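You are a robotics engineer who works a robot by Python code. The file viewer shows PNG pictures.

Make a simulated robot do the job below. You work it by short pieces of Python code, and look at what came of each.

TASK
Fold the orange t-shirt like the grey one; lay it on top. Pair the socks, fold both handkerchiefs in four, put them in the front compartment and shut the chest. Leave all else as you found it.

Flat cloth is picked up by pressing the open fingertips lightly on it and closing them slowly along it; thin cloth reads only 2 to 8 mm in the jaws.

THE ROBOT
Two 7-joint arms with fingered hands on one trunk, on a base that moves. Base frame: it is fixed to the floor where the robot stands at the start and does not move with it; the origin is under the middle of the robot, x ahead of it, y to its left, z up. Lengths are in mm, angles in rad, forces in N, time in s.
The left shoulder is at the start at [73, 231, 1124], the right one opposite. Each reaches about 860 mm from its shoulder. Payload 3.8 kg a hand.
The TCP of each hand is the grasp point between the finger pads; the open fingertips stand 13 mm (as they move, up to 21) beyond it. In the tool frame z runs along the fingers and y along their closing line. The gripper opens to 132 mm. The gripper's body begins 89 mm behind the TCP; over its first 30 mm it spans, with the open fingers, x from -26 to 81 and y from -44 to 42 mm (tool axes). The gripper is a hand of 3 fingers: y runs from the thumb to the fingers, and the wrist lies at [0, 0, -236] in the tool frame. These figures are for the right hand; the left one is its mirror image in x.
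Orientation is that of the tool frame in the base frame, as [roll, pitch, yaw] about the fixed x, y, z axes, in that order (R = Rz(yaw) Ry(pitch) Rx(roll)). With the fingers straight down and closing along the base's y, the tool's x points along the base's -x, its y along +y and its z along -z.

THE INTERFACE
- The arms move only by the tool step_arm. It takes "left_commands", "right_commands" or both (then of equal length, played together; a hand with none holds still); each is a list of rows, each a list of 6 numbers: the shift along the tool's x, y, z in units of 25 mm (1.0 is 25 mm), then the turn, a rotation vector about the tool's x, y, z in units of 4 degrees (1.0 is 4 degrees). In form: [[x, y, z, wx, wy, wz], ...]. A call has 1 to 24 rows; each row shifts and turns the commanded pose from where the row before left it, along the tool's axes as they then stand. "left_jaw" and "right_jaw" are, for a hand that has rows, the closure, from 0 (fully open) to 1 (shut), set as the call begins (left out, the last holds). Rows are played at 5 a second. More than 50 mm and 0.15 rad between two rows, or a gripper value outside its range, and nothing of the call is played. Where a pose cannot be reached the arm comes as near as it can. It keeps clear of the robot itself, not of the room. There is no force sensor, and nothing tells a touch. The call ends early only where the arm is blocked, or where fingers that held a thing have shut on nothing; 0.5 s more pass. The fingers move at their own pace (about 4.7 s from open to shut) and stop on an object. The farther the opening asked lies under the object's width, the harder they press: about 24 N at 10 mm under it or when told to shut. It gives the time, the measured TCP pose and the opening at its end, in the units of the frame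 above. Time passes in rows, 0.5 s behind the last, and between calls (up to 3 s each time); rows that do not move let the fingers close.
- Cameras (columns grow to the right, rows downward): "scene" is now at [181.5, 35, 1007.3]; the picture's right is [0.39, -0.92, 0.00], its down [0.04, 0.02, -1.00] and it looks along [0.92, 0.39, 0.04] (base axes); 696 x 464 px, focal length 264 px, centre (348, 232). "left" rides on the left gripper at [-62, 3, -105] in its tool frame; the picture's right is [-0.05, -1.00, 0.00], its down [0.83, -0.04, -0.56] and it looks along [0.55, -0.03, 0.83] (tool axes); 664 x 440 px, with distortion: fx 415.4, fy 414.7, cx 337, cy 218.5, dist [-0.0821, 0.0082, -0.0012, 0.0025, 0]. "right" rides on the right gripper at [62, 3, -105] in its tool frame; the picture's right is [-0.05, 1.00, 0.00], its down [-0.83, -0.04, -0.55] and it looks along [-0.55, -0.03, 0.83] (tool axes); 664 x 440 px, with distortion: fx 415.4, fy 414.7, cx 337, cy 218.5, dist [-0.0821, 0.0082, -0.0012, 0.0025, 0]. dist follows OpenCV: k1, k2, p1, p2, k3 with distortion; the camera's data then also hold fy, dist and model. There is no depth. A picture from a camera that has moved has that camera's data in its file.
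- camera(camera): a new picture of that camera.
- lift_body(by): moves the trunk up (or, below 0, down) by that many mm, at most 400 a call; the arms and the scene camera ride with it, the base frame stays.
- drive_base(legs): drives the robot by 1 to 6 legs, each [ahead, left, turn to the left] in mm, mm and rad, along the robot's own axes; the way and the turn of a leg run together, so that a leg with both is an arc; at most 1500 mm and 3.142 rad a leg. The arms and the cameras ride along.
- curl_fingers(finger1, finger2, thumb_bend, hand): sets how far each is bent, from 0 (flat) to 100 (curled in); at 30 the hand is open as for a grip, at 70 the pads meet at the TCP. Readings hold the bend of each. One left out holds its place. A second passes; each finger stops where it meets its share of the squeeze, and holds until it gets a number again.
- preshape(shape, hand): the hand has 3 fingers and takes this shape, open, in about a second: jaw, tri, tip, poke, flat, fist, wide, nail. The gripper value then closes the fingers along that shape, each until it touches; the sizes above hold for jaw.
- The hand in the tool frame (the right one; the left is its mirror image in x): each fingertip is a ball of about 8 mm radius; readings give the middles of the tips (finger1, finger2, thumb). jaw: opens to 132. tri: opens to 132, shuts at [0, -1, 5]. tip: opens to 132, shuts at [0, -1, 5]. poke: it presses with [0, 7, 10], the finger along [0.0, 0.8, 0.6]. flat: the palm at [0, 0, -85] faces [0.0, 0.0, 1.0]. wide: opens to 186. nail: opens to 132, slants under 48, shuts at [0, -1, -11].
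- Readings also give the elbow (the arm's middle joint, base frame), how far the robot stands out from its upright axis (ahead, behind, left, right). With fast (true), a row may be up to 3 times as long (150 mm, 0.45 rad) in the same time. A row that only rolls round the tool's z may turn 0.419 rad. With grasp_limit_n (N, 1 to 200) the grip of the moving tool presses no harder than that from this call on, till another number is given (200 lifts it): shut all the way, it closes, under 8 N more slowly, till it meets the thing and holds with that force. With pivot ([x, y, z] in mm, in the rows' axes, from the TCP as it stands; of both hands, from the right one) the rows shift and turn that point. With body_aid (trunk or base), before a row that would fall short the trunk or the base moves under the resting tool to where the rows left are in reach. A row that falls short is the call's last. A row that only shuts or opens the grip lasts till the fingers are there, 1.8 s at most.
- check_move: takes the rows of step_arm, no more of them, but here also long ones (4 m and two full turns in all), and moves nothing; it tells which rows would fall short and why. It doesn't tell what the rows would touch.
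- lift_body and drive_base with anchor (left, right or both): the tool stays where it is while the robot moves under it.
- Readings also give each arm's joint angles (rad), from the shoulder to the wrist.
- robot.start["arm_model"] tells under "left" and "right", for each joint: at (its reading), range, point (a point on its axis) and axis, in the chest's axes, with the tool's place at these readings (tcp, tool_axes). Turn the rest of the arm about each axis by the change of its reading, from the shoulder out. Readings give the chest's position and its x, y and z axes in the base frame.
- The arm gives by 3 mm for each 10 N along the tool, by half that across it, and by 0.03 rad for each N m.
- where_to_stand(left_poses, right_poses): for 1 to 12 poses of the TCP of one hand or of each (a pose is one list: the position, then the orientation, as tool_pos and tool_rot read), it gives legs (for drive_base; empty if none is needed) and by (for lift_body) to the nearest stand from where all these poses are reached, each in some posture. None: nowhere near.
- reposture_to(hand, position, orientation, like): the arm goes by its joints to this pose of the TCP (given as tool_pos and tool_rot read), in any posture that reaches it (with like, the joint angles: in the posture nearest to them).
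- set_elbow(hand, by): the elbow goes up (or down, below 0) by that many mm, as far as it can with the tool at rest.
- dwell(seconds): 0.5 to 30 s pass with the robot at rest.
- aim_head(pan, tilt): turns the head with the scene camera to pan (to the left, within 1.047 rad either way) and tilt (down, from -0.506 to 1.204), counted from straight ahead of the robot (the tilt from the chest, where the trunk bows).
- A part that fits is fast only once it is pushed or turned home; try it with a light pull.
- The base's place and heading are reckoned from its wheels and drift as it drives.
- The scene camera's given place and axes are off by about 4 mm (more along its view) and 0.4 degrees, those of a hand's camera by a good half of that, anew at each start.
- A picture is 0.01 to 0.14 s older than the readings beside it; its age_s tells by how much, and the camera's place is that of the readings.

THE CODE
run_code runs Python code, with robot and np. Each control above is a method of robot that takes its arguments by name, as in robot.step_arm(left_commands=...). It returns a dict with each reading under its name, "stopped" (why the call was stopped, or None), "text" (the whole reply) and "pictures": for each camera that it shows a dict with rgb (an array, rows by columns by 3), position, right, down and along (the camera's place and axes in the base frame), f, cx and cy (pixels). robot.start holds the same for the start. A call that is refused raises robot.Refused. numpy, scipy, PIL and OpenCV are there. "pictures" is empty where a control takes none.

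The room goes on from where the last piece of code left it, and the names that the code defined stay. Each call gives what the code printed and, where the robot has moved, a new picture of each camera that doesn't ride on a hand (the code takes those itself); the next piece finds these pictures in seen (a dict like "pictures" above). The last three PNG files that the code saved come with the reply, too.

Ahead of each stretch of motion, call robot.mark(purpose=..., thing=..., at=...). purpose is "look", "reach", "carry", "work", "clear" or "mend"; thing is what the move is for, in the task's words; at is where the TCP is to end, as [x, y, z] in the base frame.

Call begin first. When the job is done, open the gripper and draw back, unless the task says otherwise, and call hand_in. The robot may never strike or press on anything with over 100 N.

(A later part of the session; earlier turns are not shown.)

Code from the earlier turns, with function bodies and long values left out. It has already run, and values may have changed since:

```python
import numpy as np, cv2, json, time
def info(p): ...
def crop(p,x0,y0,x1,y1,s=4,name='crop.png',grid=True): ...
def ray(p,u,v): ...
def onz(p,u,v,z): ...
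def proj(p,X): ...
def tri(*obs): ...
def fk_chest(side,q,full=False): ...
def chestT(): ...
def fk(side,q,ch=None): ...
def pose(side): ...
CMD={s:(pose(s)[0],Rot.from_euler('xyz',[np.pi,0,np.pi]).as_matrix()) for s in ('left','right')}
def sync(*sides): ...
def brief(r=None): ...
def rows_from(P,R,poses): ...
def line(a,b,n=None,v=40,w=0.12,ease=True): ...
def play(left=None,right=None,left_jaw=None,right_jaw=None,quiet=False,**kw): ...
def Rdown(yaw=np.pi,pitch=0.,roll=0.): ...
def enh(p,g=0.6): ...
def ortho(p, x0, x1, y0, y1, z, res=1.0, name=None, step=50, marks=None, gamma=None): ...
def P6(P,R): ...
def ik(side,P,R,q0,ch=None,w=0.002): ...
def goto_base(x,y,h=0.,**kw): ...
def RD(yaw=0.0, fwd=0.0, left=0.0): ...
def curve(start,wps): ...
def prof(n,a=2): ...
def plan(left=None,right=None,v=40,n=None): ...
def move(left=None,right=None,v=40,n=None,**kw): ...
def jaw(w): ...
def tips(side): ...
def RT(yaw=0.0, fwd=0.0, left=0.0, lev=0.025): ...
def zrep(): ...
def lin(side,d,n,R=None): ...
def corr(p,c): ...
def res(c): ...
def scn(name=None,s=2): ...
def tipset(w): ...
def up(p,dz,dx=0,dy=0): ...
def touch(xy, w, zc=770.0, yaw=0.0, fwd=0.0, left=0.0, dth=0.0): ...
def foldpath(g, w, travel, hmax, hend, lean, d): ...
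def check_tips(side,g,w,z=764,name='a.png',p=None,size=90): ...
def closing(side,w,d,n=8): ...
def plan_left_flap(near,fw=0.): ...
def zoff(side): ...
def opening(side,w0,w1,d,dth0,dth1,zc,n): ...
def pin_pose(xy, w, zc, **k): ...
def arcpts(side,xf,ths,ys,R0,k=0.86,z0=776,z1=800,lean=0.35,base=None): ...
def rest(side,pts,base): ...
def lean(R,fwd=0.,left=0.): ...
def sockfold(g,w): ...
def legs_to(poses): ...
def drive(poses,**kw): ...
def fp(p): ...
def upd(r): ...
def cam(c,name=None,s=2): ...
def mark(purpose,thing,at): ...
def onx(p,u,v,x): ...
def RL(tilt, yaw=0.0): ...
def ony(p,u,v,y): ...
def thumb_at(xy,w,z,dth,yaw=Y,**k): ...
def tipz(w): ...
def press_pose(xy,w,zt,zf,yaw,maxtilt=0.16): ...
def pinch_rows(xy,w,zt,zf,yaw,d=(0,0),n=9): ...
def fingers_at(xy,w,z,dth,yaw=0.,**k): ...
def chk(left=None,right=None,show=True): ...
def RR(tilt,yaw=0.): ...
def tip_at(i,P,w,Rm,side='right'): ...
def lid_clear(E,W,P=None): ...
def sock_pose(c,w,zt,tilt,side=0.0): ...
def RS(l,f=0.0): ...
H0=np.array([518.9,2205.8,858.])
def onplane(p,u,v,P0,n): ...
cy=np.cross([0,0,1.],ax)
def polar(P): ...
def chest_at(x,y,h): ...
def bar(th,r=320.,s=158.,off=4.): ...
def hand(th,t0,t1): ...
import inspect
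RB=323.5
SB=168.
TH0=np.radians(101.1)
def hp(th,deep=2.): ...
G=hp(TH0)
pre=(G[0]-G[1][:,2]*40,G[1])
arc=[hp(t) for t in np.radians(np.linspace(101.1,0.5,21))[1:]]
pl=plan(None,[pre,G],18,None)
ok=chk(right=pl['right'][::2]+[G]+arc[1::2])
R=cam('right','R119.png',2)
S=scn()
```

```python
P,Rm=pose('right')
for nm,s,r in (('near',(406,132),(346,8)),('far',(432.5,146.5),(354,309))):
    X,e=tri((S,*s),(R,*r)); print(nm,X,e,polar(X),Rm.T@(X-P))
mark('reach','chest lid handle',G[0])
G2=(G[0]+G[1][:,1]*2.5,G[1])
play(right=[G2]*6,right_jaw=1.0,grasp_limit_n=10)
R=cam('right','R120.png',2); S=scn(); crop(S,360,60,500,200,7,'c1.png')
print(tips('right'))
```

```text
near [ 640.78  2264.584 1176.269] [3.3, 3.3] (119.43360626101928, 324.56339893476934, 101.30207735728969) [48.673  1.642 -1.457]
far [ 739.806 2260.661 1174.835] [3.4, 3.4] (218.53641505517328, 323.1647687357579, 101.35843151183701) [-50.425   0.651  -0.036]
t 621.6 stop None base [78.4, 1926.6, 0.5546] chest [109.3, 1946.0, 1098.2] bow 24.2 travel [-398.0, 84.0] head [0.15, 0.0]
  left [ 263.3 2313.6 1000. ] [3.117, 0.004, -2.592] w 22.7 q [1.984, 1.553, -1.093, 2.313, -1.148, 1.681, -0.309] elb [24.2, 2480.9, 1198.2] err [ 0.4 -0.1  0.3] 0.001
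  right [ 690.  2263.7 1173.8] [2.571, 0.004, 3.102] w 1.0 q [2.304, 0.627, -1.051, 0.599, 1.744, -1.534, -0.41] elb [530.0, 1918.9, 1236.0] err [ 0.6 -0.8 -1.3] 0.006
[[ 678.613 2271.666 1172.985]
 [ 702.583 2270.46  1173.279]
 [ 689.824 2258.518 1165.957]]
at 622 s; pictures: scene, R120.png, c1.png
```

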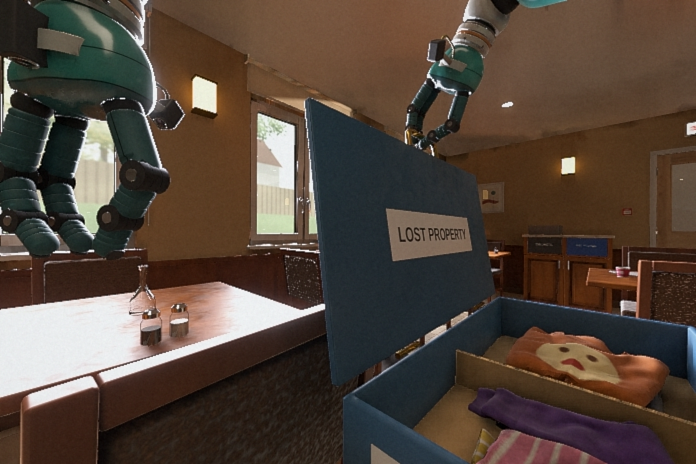

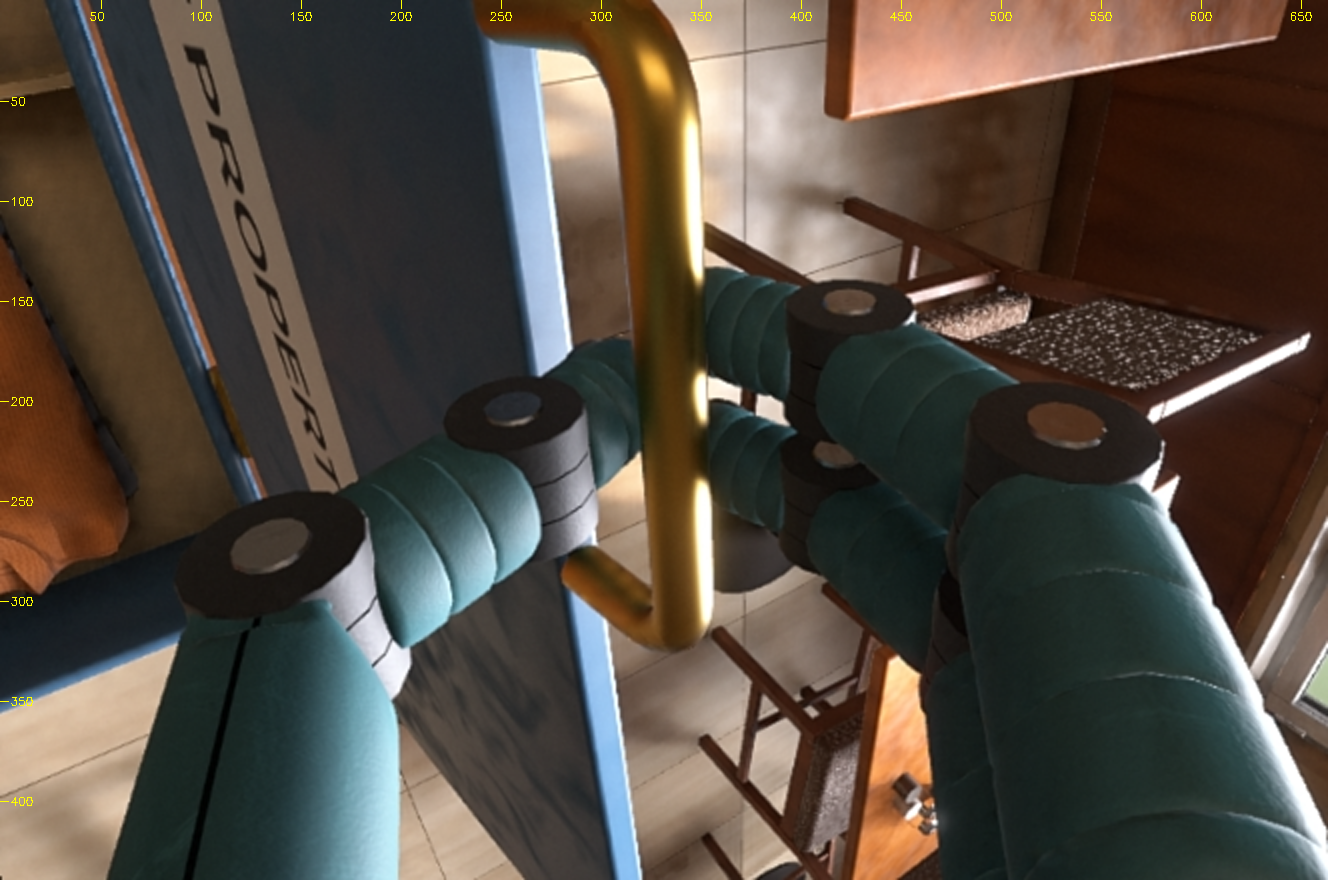

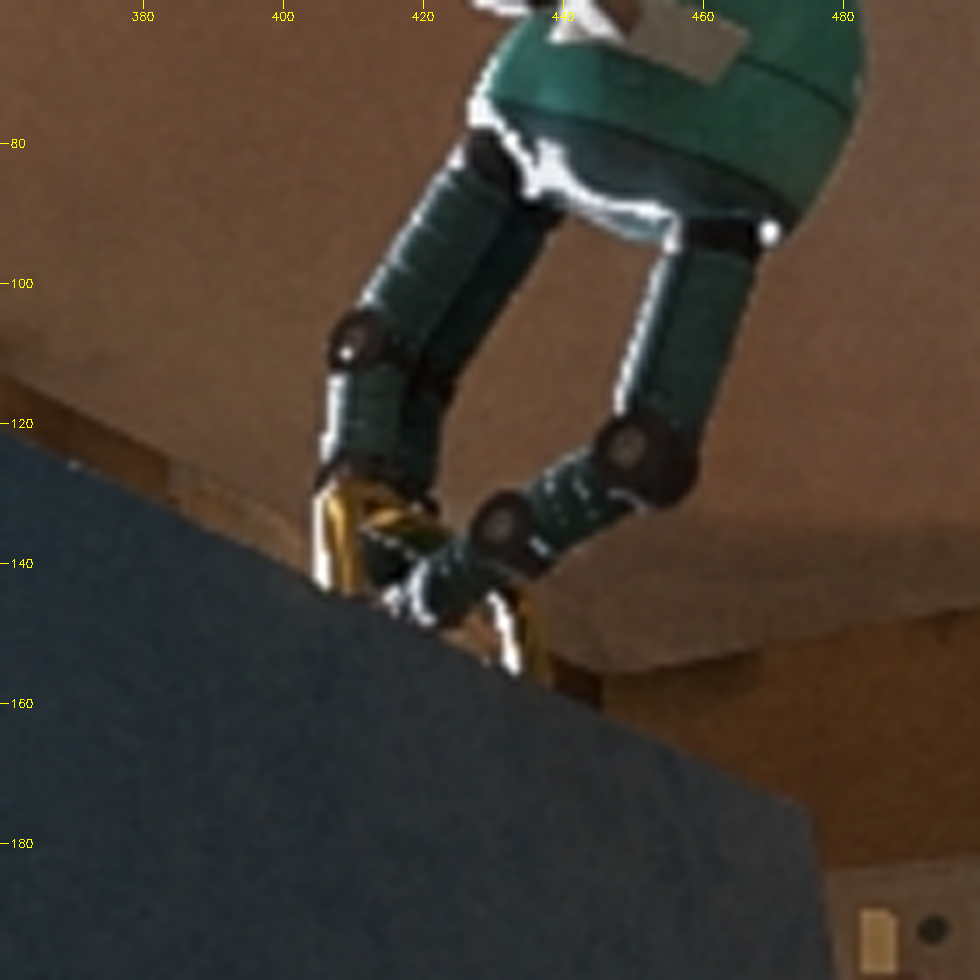

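```python
P,Rm=pose('right')
Xs=[]
for nm,s,r in (('near',(408,131),(329,9)),('far',(434,146),(341,317))):
    X,e=tri((S,*s),(R,*r)); print(nm,X,e,polar(X),Rm.T@(X-P)); Xs.append(X)
# bar in tool frame from the apparent length of the bar in the hand camera
def in_tool(u,v,x):
    o,d=ray(R,u,v); o=Rm.T@(o-P); d=Rm.T@d; return o+d*(x-o[0])/d[0]
print(in_tool(341,317,-50.4), in_tool(329,9,48.7))
R0=dict(R)
for z in (-2,-4,-6,-8):
    o,d=ray(R,341,317); o=Rm.T@(o-P); d=Rm.T@d; a=o+d*(z-o[2])/d[2]
    o,d=ray(R,329,9); o=Rm.T@(o-P); d=Rm.T@d; b=o+d*(z-o[2])/d[2]
    o,d=ray(R,354,309); o=Rm.T@(o-P); d=Rm.T@d; c=o+d*(z-o[2])/d[2]
    print(z,a,b,c)
```

```text
near [ 641.015 2261.229 1176.398] [3.6, 3.6] (119.80236992194659, 324.05102122851696, 100.7180382738018) [48.836 -2.218 -4.742]
far [ 740.656 2257.243 1174.42 ] [2.8, 2.8] (219.5227710883937, 322.1074969546196, 100.78343953124627) [-50.876  -3.5    -2.741]
[-50.4    -1.424  -0.76 ] [48.7    0.205 15.412]
-2 [-49.067  -1.371  -2.   ] [50.632  0.605 -2.   ] [-45.249   3.391  -2.   ]
-4 [-46.917  -1.287  -4.   ] [50.854  0.651 -4.   ] [-43.173   3.383  -4.   ]
-6 [-44.768  -1.203  -6.   ] [51.076  0.697 -6.   ] [-41.097   3.375  -6.   ]
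-8 [-42.618  -1.119  -8.   ] [51.298  0.743 -8.   ] [-39.022   3.367  -8.   ]
at 622 s; pictures: none, as the robot has not moved
```

```python
def hp(th):
    Rm=hand(min(th,np.radians(99)),0.55,0.8); return (bar(th,RB,SB,0)+Rm[:,2]*4+Rm[:,1]*1.0,Rm)
print(hp(np.radians(100.9))[0],CMD['right'][0])
a1=[99.5,97,93.5,89,84,79,74,69,64,59,54,49,44.5,40]
rows=[hp(np.radians(t)) for t in a1]
mark('work','chest lid',hp(np.radians(0.5))[0])
if chk(right=rows):
    play(right=rows)
R=cam('right','R121.png',1); S=scn('S121.png')
```

```text
[ 689.331 2263.221 1172.851] [ 689.382 2264.5   1175.129]
every row is in reach
t 624.8 stop None base [78.4, 1926.6, 0.5546] chest [109.1, 1946.4, 1098.5] bow 24.2 travel [-398.0, 84.0] head [0.15, 0.0]
  left [ 263.  2314.   999.7] [3.119, 0.002, -2.591] w 22.7 q [1.983, 1.553, -1.093, 2.313, -1.15, 1.681, -0.311] elb [24.2, 2480.9, 1198.2] err [0.1 0.3 0. ] 0.003
  right [ 675.  1956.1 1064.8] [2.419, 0.002, 3.107] w 0.3 q [1.548, 1.796, -0.841, 1.834, 2.215, -1.1, -0.525] elb [503.0, 1557.0, 1183.2] err [-2.   1.2  1.2] 0.006
at 625 s; pictures: scene, R121.png, S121.png
```

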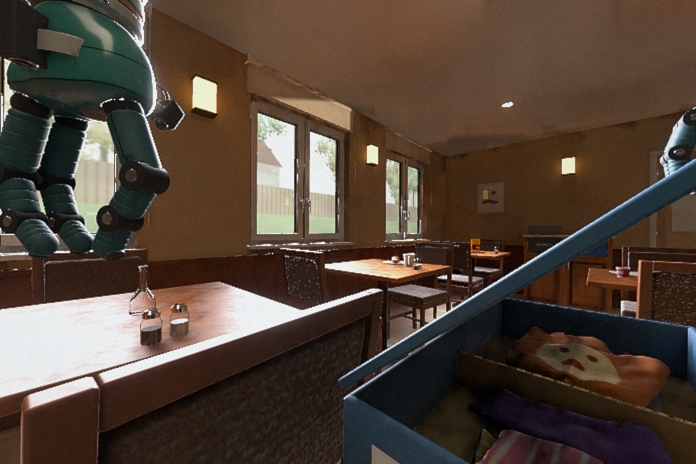

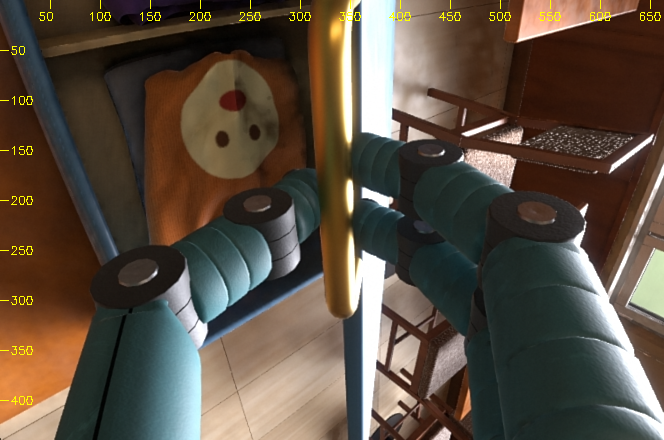

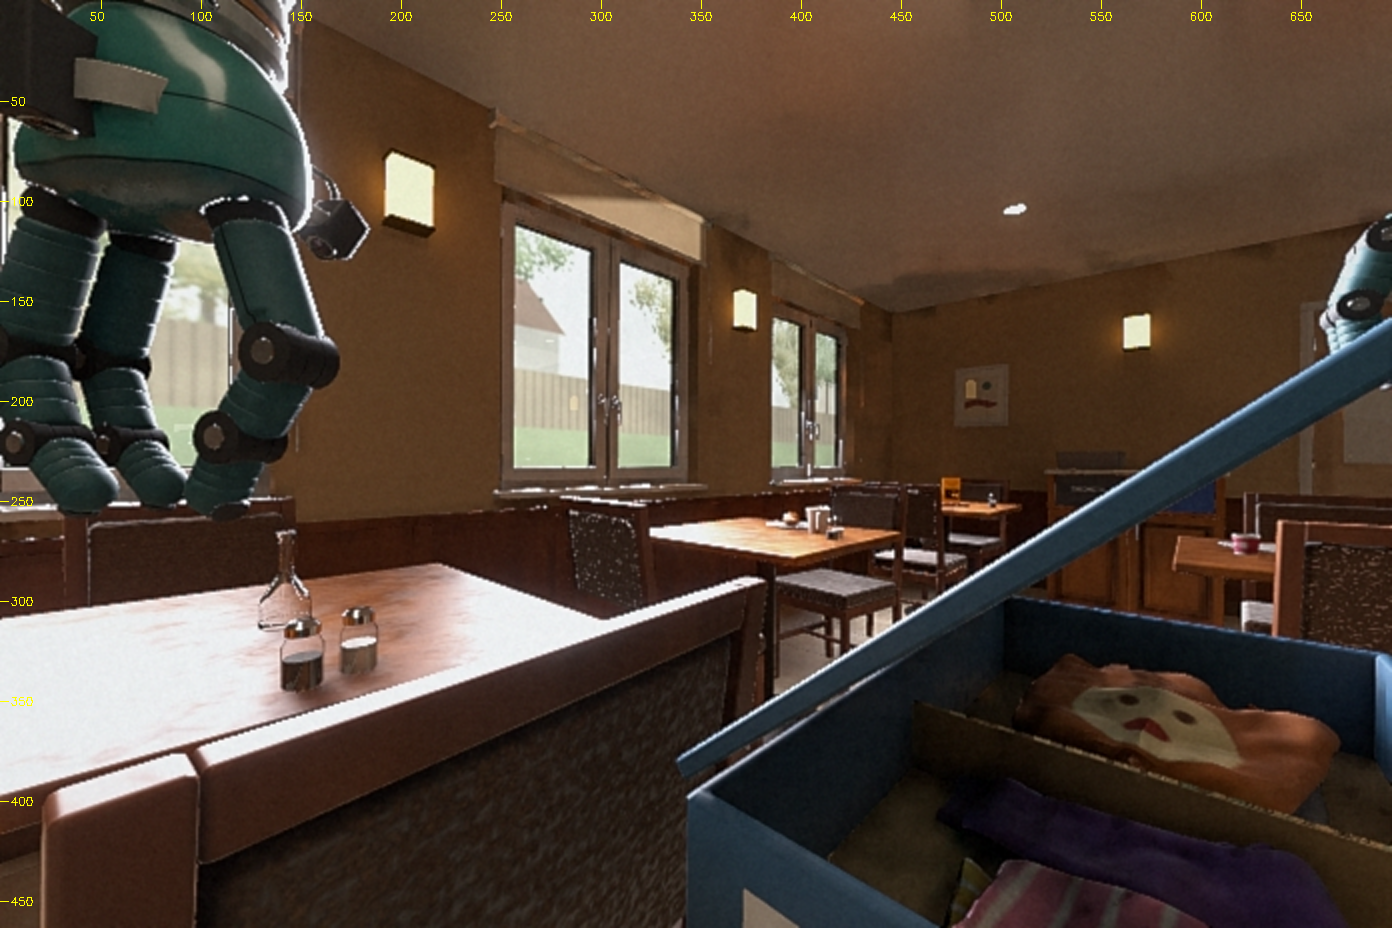

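```python
crop(R,60,0,340,320,4,'c1.png')
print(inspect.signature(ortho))
for nm,uv,z in (('grey nl',(104,70),800),('grey nr',(290,42),800),('or nl',(146,80),818),('or nr',(290,58),818),('or l',(147,235),818),('grey l',(140,232),800)):
    print(nm,onz(R,*uv,z))
```

```text
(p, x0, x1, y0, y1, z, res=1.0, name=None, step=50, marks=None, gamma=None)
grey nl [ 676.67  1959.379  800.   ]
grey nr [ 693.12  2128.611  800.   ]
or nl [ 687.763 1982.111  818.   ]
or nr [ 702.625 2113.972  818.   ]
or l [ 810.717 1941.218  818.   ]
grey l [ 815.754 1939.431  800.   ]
at 625 s; pictures: c1.png
```

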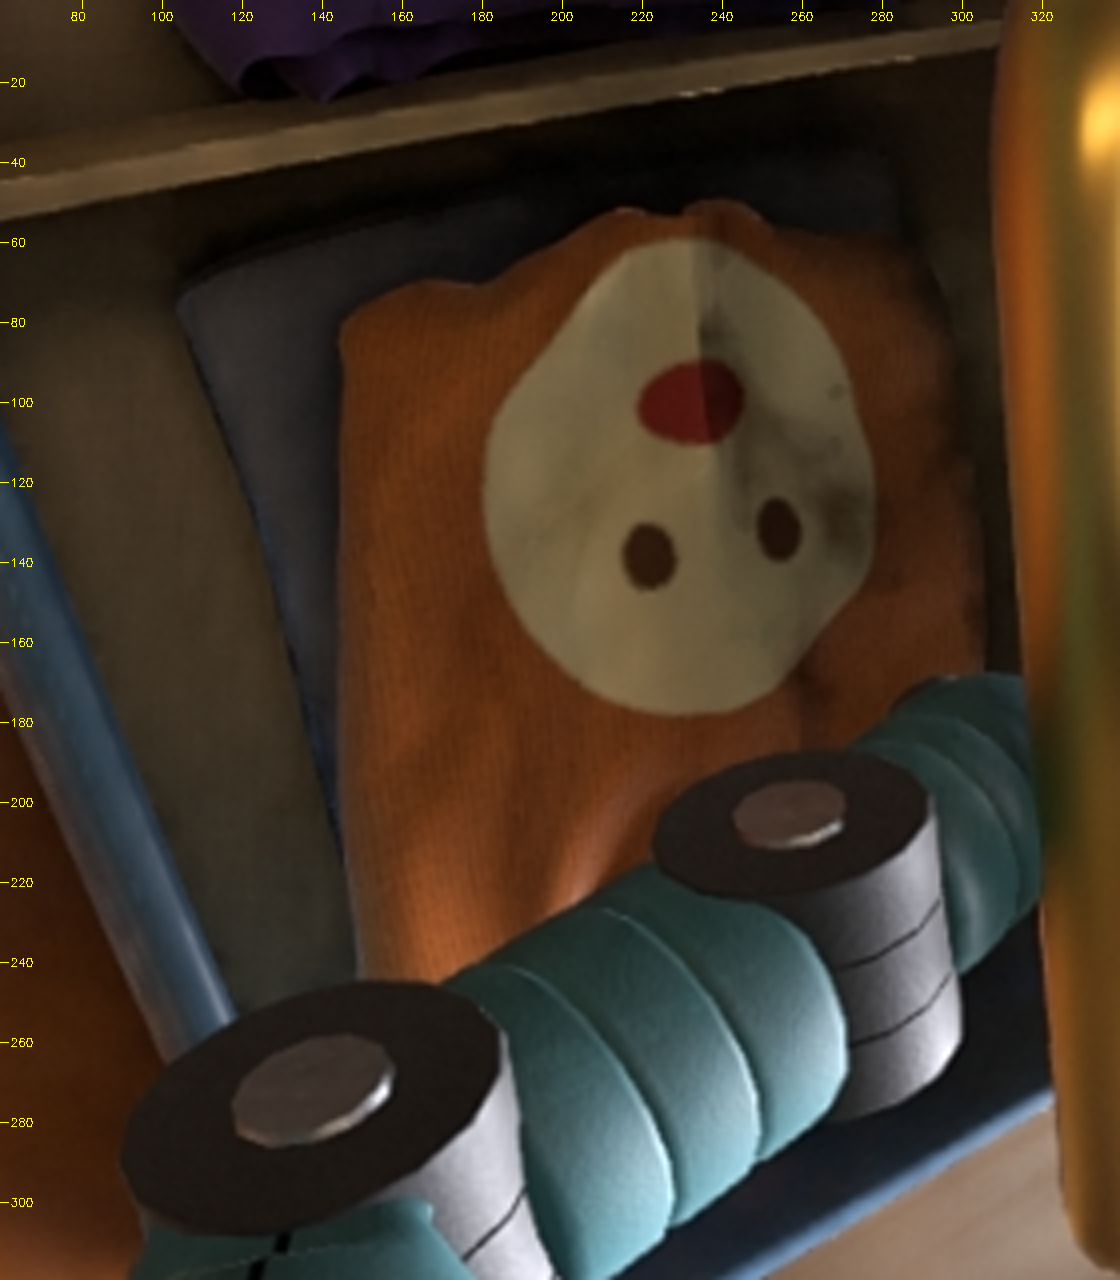

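```python
a2=[37.5,34,29.5,25,20.5,16,12,8.5,5.8,3.8,2.4,1.4,0.7]
rows=[hp(np.radians(t)) for t in a2]
if chk(right=rows):
    play(right=rows)
R=cam('right','R122.png',2); S=scn('S122.png'); print(tips('right'))
```

```text
every row is in reach
t 627.8 stop None base [78.4, 1926.6, 0.5546] chest [108.8, 1946.3, 1098.5] bow 24.1 travel [-398.0, 84.0] head [0.15, 0.0]
  left [ 262.9 2314.   999.5] [3.119, 0.004, -2.592] w 22.7 q [1.983, 1.553, -1.093, 2.313, -1.15, 1.681, -0.311] elb [24.2, 2480.9, 1198.2] err [ 0.   0.3 -0.2] 0.002
  right [ 672.1 1879.8  865.1] [2.318, -0.003, 3.105] w 0.0 q [1.159, 1.911, -1.216, 1.906, 2.751, -0.569, -1.435] elb [477.1, 1530.0, 1176.2] err [-1.9  0.3  5.1] 0.004
[[ 659.809 1888.278  866.435]
 [ 684.348 1886.281  865.187]
 [ 671.833 1878.348  860.728]]
at 628 s; pictures: scene, R122.png, S122.png
```

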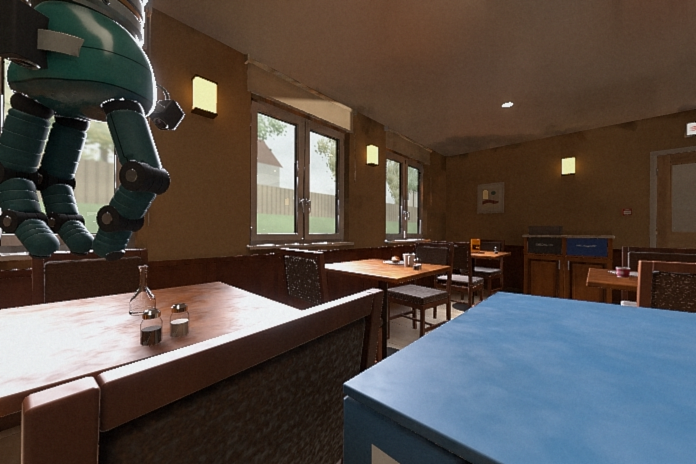

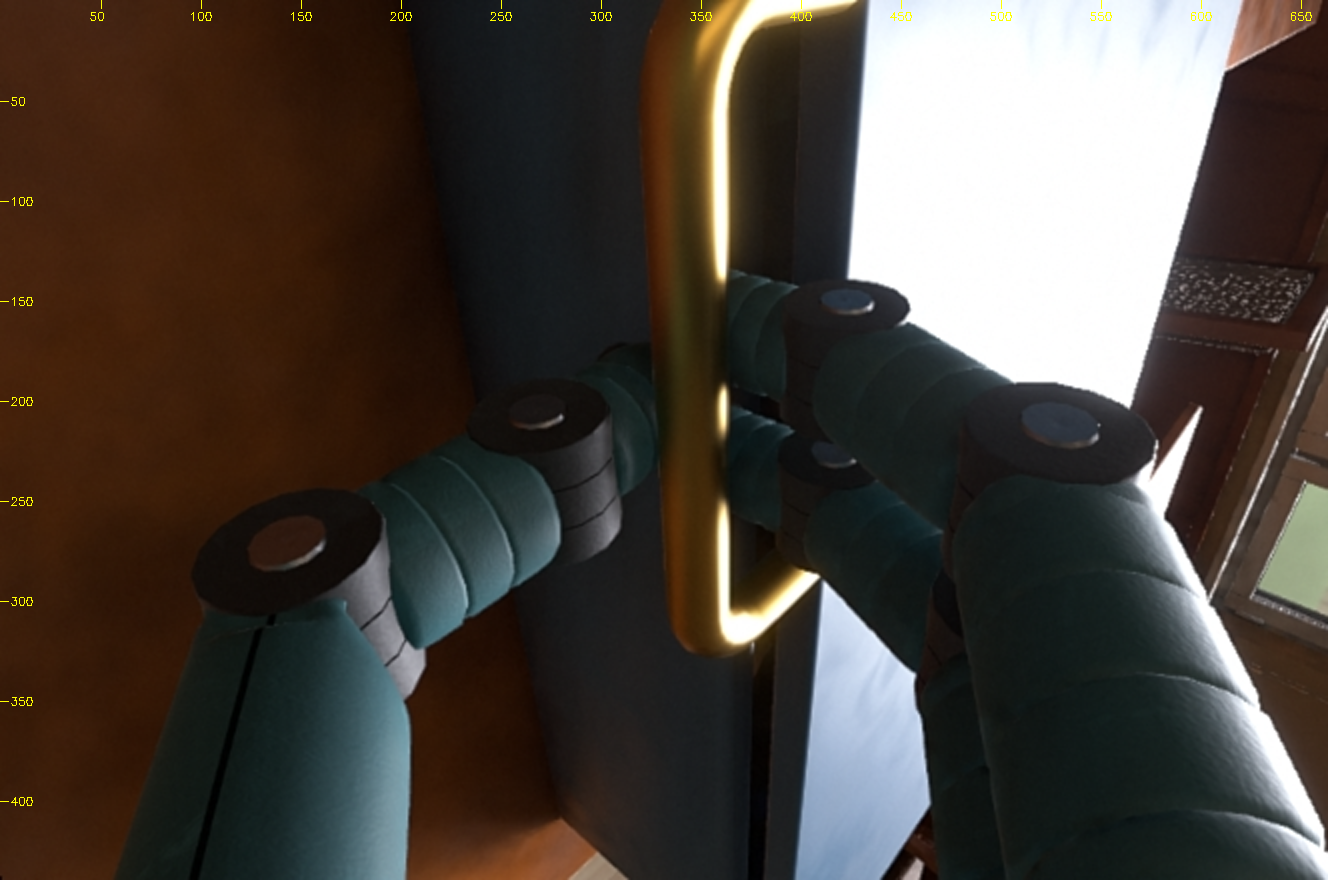

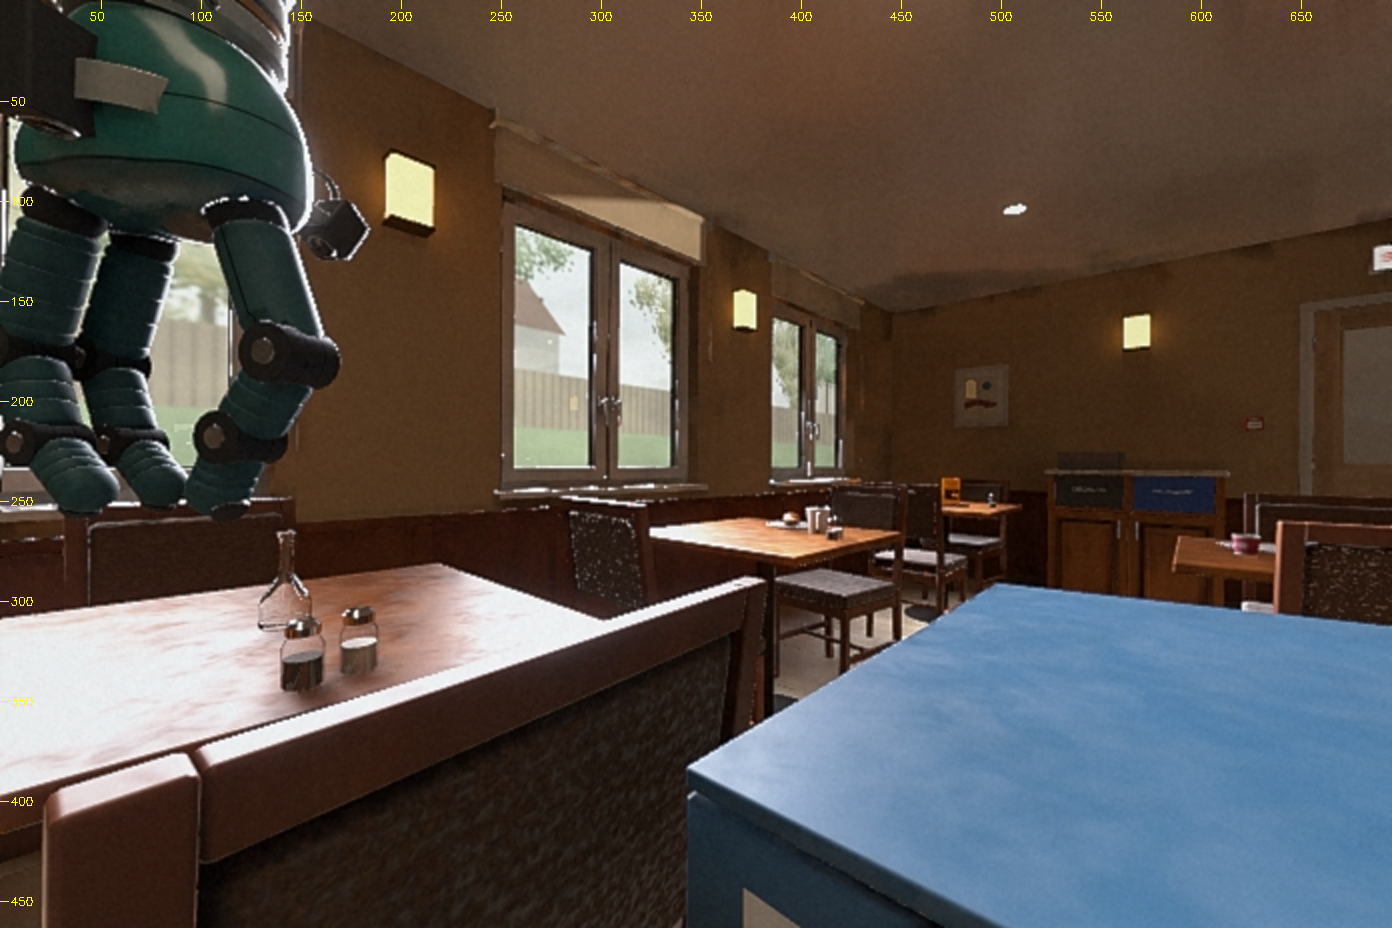

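```python
crop(S,335,370,520,464,7,'c1.png')
im=(np.clip(R['rgb']/255.,0,1)**0.5*255).astype(np.uint8); crop(im,300,0,480,440,3,'c2.png')
P,Rm=pose('right')
n=cy; 
for nm,uv in (('lid top',(429,60)),('lid bot',(399,60)),('lid top2',(401,380)),('lid bot2',(384,380)),('wall top2',(374,380))):
    print(nm, onplane(R,*uv,H0-cy*296,cy), onplane(R,*uv,H0-cy*292,cy))
print(onx(S,345,384,424),onx(S,345,393,424),onx(S,345,397,424),onx(S,502,464,418),onx(S,475,464,418),onx(S,465,464,418))
```

```text
lid top [ 637.442 1904.822  878.775] [ 638.646 1908.777  876.34 ]
lid bot [ 638.566 1904.777  869.116] [ 639.816 1908.73   866.292]
lid top2 [ 778.309 1899.187  875.463] [ 785.197 1902.915  872.895]
lid bot2 [ 787.198 1898.831  865.811] [ 794.445 1902.545  862.854]
wall top2 [ 792.92  1898.602  859.618] [ 800.397 1902.307  856.411]
[ 424.    2202.422  868.036] [ 424.    2202.282  859.946] [ 424.    2202.221  856.352] [ 418.    2076.756  872.891] [ 418.    2091.177  864.476] [ 418.    2096.981  861.09 ]
at 628 s; pictures: c1.png, c2.png
```

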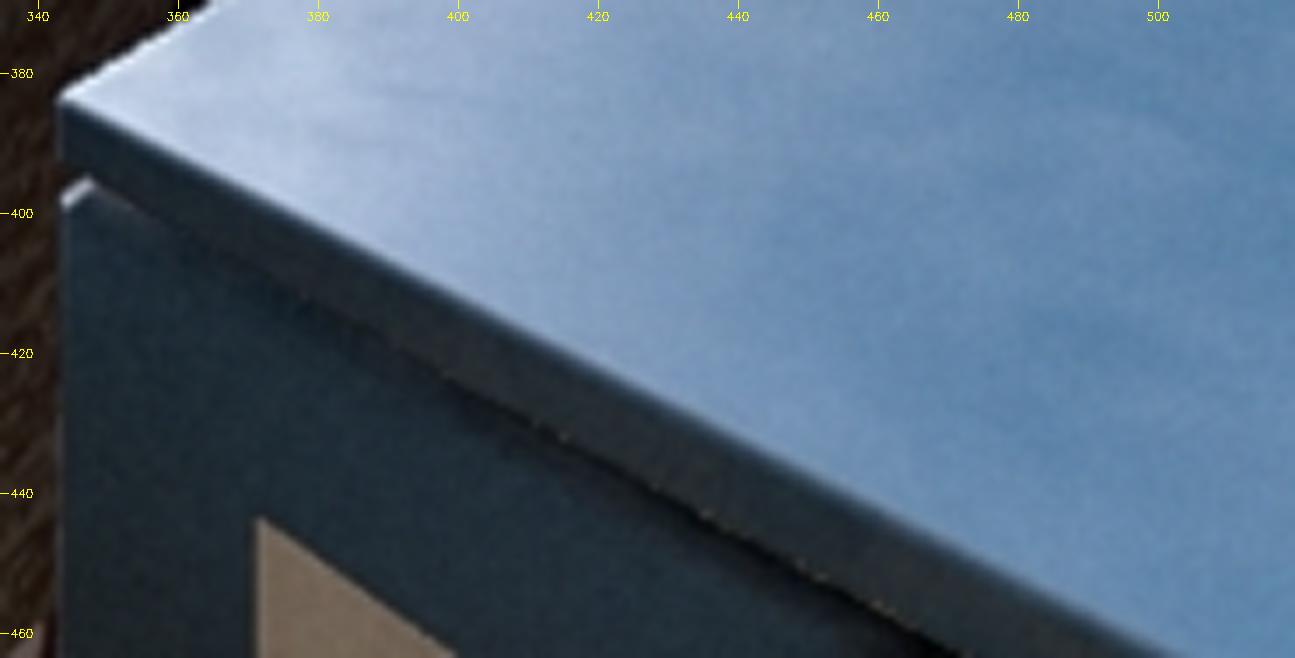

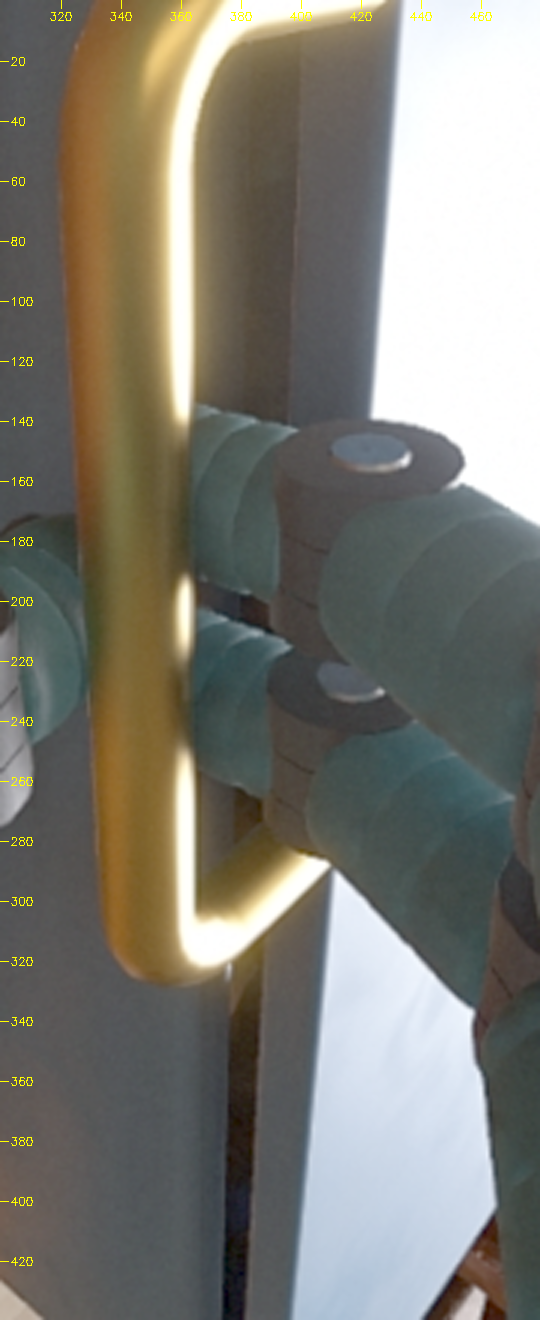

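```python
r=upd(robot.camera(camera='right')); brief(r)
R=cam('right'); S=scn()
im=(np.clip(R['rgb']/255.,0,1)**0.5*255).astype(np.uint8); crop(im,340,300,440,440,8,'c2.png')
im=(np.clip(S['rgb']/255.,0,1)**0.5*255).astype(np.uint8); crop(im,335,370,520,464,7,'c1.png')
# far top edge of lid vs former rim line
for uv in ((498,292.5),(600,302.5),(694,312)): print(uv,onx(S,*uv,947))
for uv in ((500,297),(600,312.5),(690,327)): print('rim',uv,onx(S,*uv,940))
```

```text
t 627.8 stop None base [78.4, 1926.6, 0.5546] chest [108.8, 1946.3, 1098.5] bow 24.1 travel [-398.0, 84.0] head [0.15, 0.0]
  left [ 262.9 2314.   999.5] [3.119, 0.004, -2.592] w 22.7 q [1.983, 1.553, -1.093, 2.313, -1.15, 1.681, -0.311] elb [24.2, 2480.9, 1198.2] err [ 0.   0.3 -0.2] 0.002
  right [ 672.1 1879.8  865.1] [2.318, -0.003, 3.105] w 0.0 q [1.159, 1.911, -1.216, 1.906, 2.751, -0.569, -1.435] elb [477.1, 1530.0, 1176.2] err [-1.9  0.3  5.1] 0.004
(498, 292.5) [ 947.    2180.876  867.06 ]
(600, 302.5) [ 947.    2006.801  875.583]
(694, 312) [ 947.    1894.448  880.615]
rim (500, 297) [ 940.    2175.308  858.653]
rim (600, 312.5) [ 940.    2007.007  857.813]
rim (690, 327) [ 940.    1899.817  856.375]
at 628 s; pictures: c2.png, c1.png
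```

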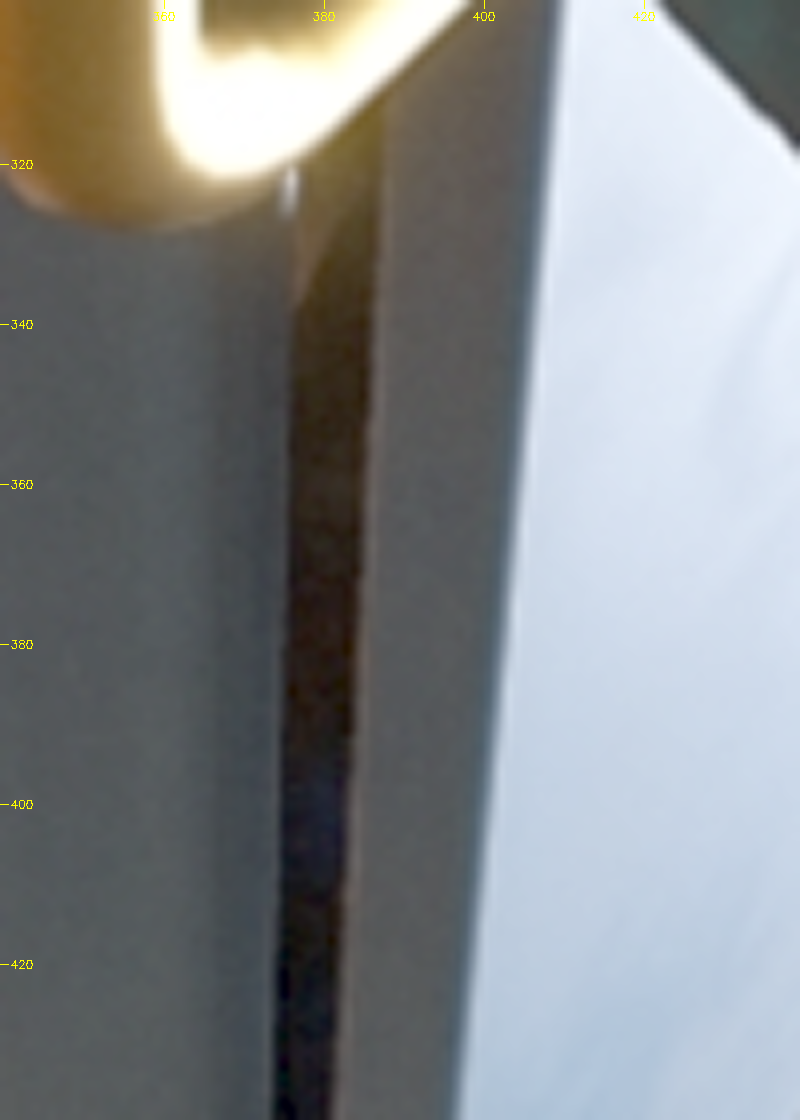

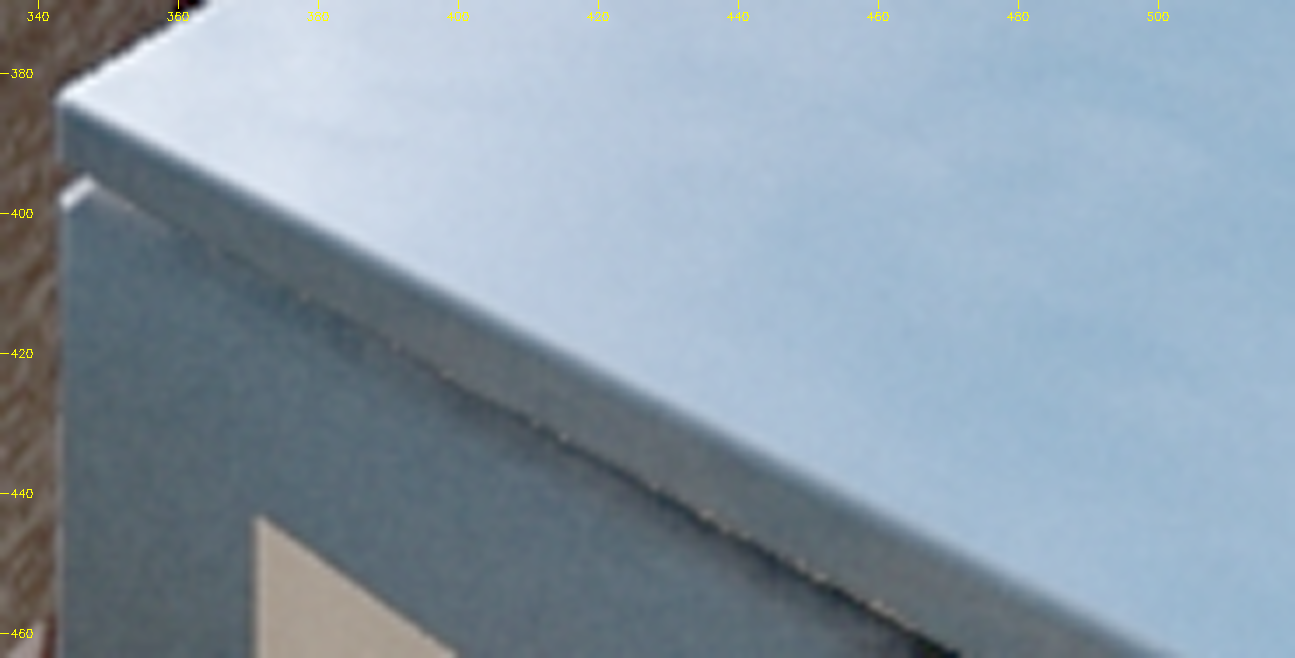

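```python
am=robot.start['arm_model']['right']
print([j['range'] for j in am['joints']] if 'joints' in am else am)
rows=[hp(np.radians(t)) for t in (0,-0.6,-1.2,-1.8,-2.4,-3.0)]
print([r[0] for r in rows]); print(chk(right=rows))
```

```text
{'at': [2.47226, 1.1781, -1.30551, 2.04587, 2.22739, -1.69297, -0.10699], 'range': [[-1.15192, 2.96706], [-0.40143, 2.56563], [-2.56563, 2.56563], [0.03491, 2.51327], [-2.86234, 2.86234], [-2.00713, 2.00713], [-3.00197, 3.00197]], 'point': [[20.0, -173.9, 0.0], [32.7, -232.2, 34.8], [71.0, -288.9, 103.0], [167.9, -397.5, 278.0], [186.2, -307.9, 317.9], [195.4, -108.0, 347.8], [217.6, -108.3, 297.5]], 'axis': [[0.0, -0.9553, 0.2955], [0.7843, -0.1833, -0.5927], [0.3962, -0.5871, 0.7059], [-0.882, -0.0298, 0.4703], [0.0456, 0.9879, 0.1482], [0.9099, -0.1023, 0.4021], [0.4037, -0.0048, -0.9149]], 'slides': [False, False, False, False, False, False, False], 'tcp': [290.8, -109.2, 131.6], 'tool_axes': [[-0.9149, -0.0045, -0.4037], [-0.0022, 1.0, -0.0062], [0.4037, -0.0048, -0.9149]]}
[array([ 673.981, 1879.458,  856.02 ]), array([ 673.982, 1879.478,  852.638]), array([ 673.984, 1879.535,  849.256]), array([ 673.987, 1879.626,  845.875]), array([ 673.993, 1879.753,  842.496]), array([ 673.999, 1879.916,  839.117])]
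every row is in reach
True
at 628 s; pictures: scene
```

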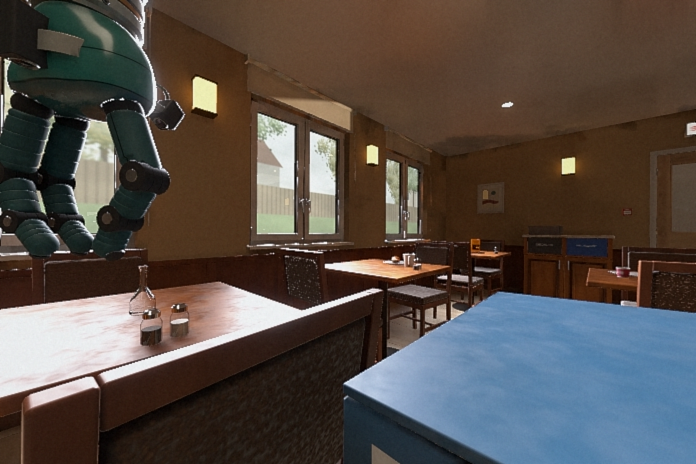

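```python
rows=[hp(np.radians(t)) for t in (0.3,-0.1,-0.5,-0.8,-0.8)]
mark('work','chest lid',rows[-1][0])
play(right=rows,right_jaw=1.0,grasp_limit_n=22)
R=cam('right','R123.png',2); S=scn(); print(tips('right'))
im=(np.clip(S['rgb']/255.,0,1)**0.6*255).astype(np.uint8); crop(im,335,280,696,464,4,'c1.png')
```

```text
t 628.9 stop None base [78.4, 1926.6, 0.5546] chest [108.8, 1946.3, 1098.5] bow 24.1 travel [-398.0, 84.0] head [0.15, 0.0]
  left [ 262.9 2314.   999.6] [3.119, 0.004, -2.591] w 22.7 q [1.983, 1.553, -1.093, 2.313, -1.15, 1.681, -0.311] elb [24.2, 2480.9, 1198.2] err [ 0.   0.3 -0.1] 0.002
  right [ 672.8 1880.6  856.6] [2.318, -0.003, 3.105] w 0.0 q [1.15, 1.894, -1.222, 1.897, 2.752, -0.557, -1.449] elb [480.9, 1531.0, 1172.0] err [-1.2  1.1  5.1] 0.005
[[ 661.288 1885.935  856.044]
 [ 685.678 1885.252  855.767]
 [ 673.078 1880.168  854.672]]
at 629 s; pictures: scene, R123.png, c1.png
```

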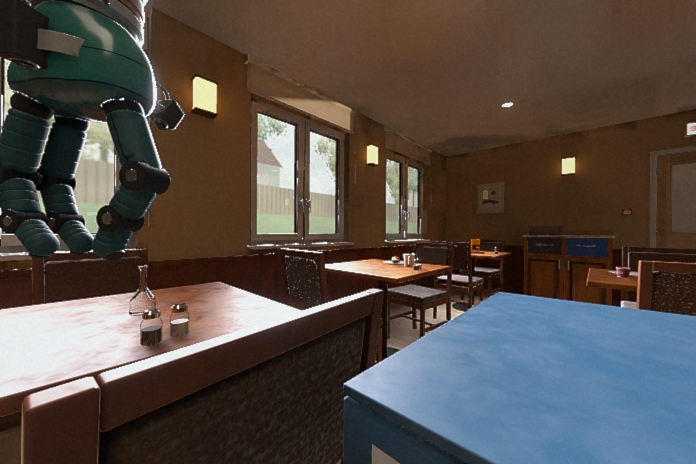

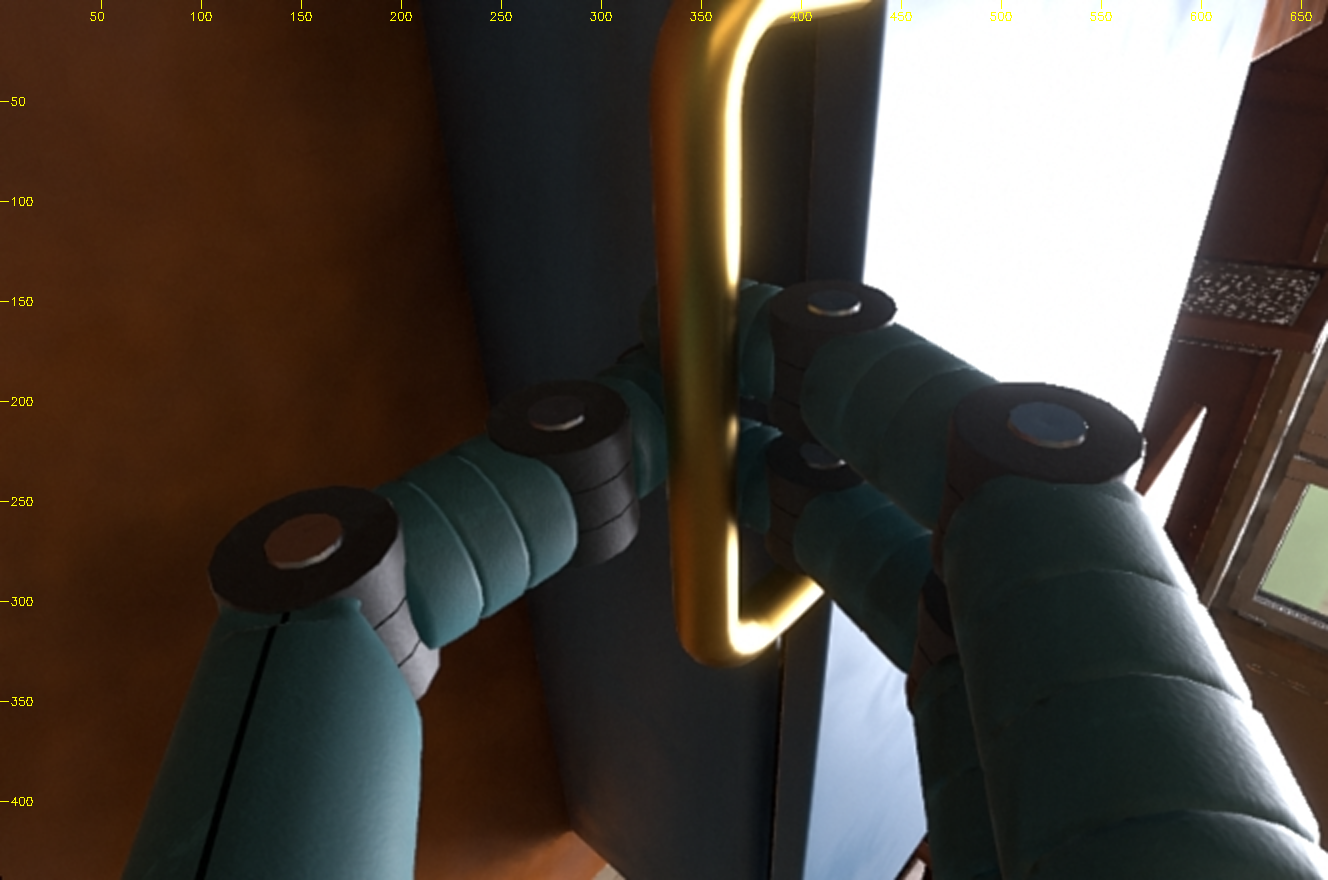

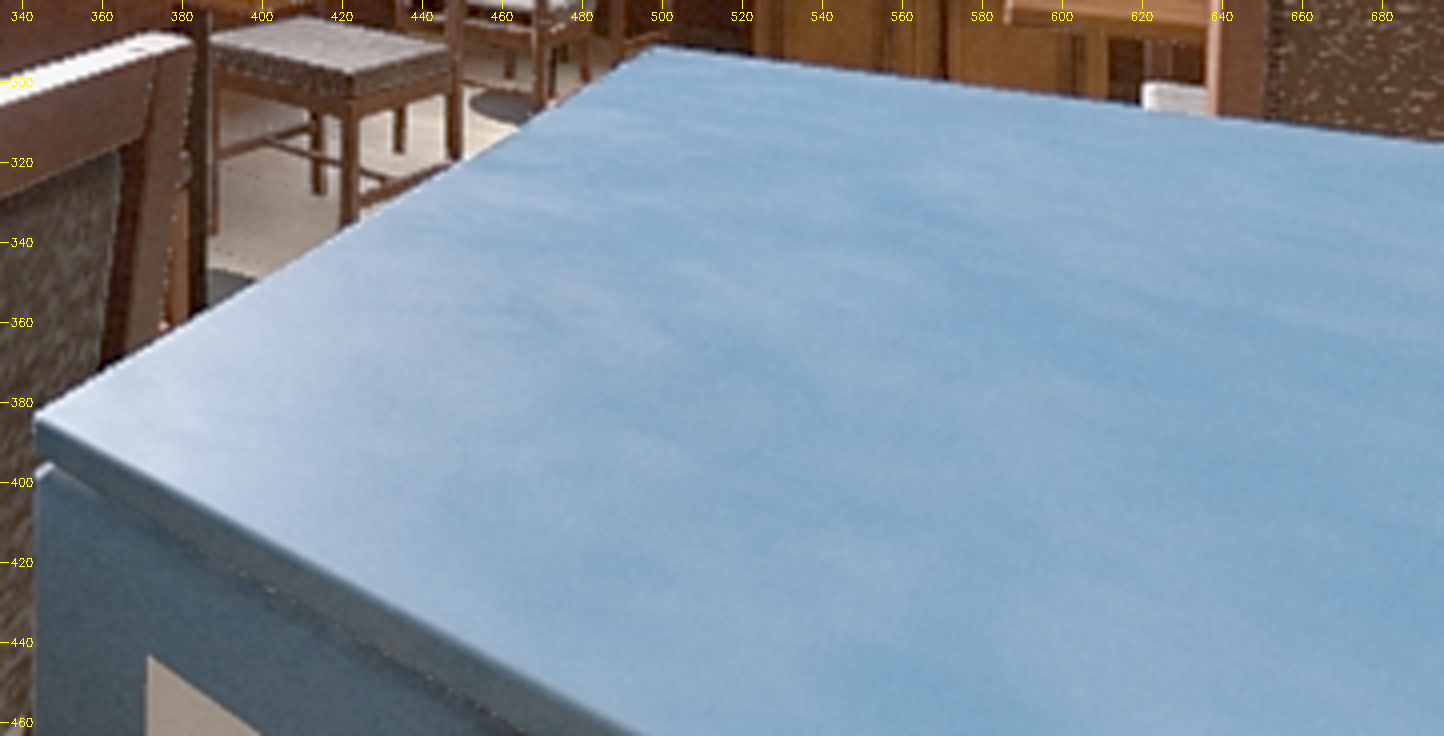

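```python
def faredge(S):
    g=S['rgb'].astype(float); out=[]
    for u in (510,600,690):
        col=(g[280:335,u-2:u+3,2]-g[280:335,u-2:u+3,0]).mean(1)
        top=np.median(col[-6:]); lo=np.median(col[:6]); h=(top+lo)/2
        k=np.where(col<h)[0].max(); v=280+k+(h-col[k])/(col[k+1]-col[k])
        out.append((u,round(v,2),np.round(onx(S,u,v,947),1).tolist()))
    return out
print(faredge(S))
rows=[hp(np.radians(t)) for t in (-1.2,-1.6,-2.0,-2.0)]
mark('work','chest lid',rows[-1][0])
play(right=rows)
R=cam('right','R124.png',2); S=scn(); print(tips('right')); print(faredge(S))
im=(np.clip(S['rgb']/255.,0,1)**0.6*255).astype(np.uint8); crop(im,335,280,696,464,4,'c1.png')
```

```text
[(510, np.float64(292.39), [947.0, 2156.5, 871.2]), (600, np.float64(302.99), [947.0, 2006.8, 874.6]), (690, np.float64(314.93), [947.0, 1898.6, 874.9])]
t 629.9 stop None base [78.4, 1926.6, 0.5546] chest [108.9, 1946.4, 1098.5] bow 24.1 travel [-398.0, 84.0] head [0.15, 0.0]
  left [ 263.  2314.1  999.5] [3.119, 0.004, -2.591] w 22.7 q [1.983, 1.553, -1.093, 2.313, -1.15, 1.681, -0.311] elb [24.2, 2480.9, 1198.2] err [ 0.1  0.4 -0.2] 0.002
  right [ 672.9 1880.6  850.3] [2.309, 0.004, 3.107] w 0.0 q [1.136, 1.885, -1.227, 1.895, 2.784, -0.539, -1.497] elb [482.0, 1531.8, 1169.0] err [-1.1  0.9  5.6] 0.007
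[[ 661.381 1885.917  849.706]
 [ 685.775 1885.285  849.602]
 [ 673.193 1880.185  848.371]]
[(510, np.float64(292.85), [947.0, 2156.7, 870.1]), (600, np.float64(304.66), [947.0, 2007.0, 871.4]), (690, np.float64(318.1), [947.0, 1898.7, 869.7])]
at 630 s; pictures: scene, R124.png, c1.png
```

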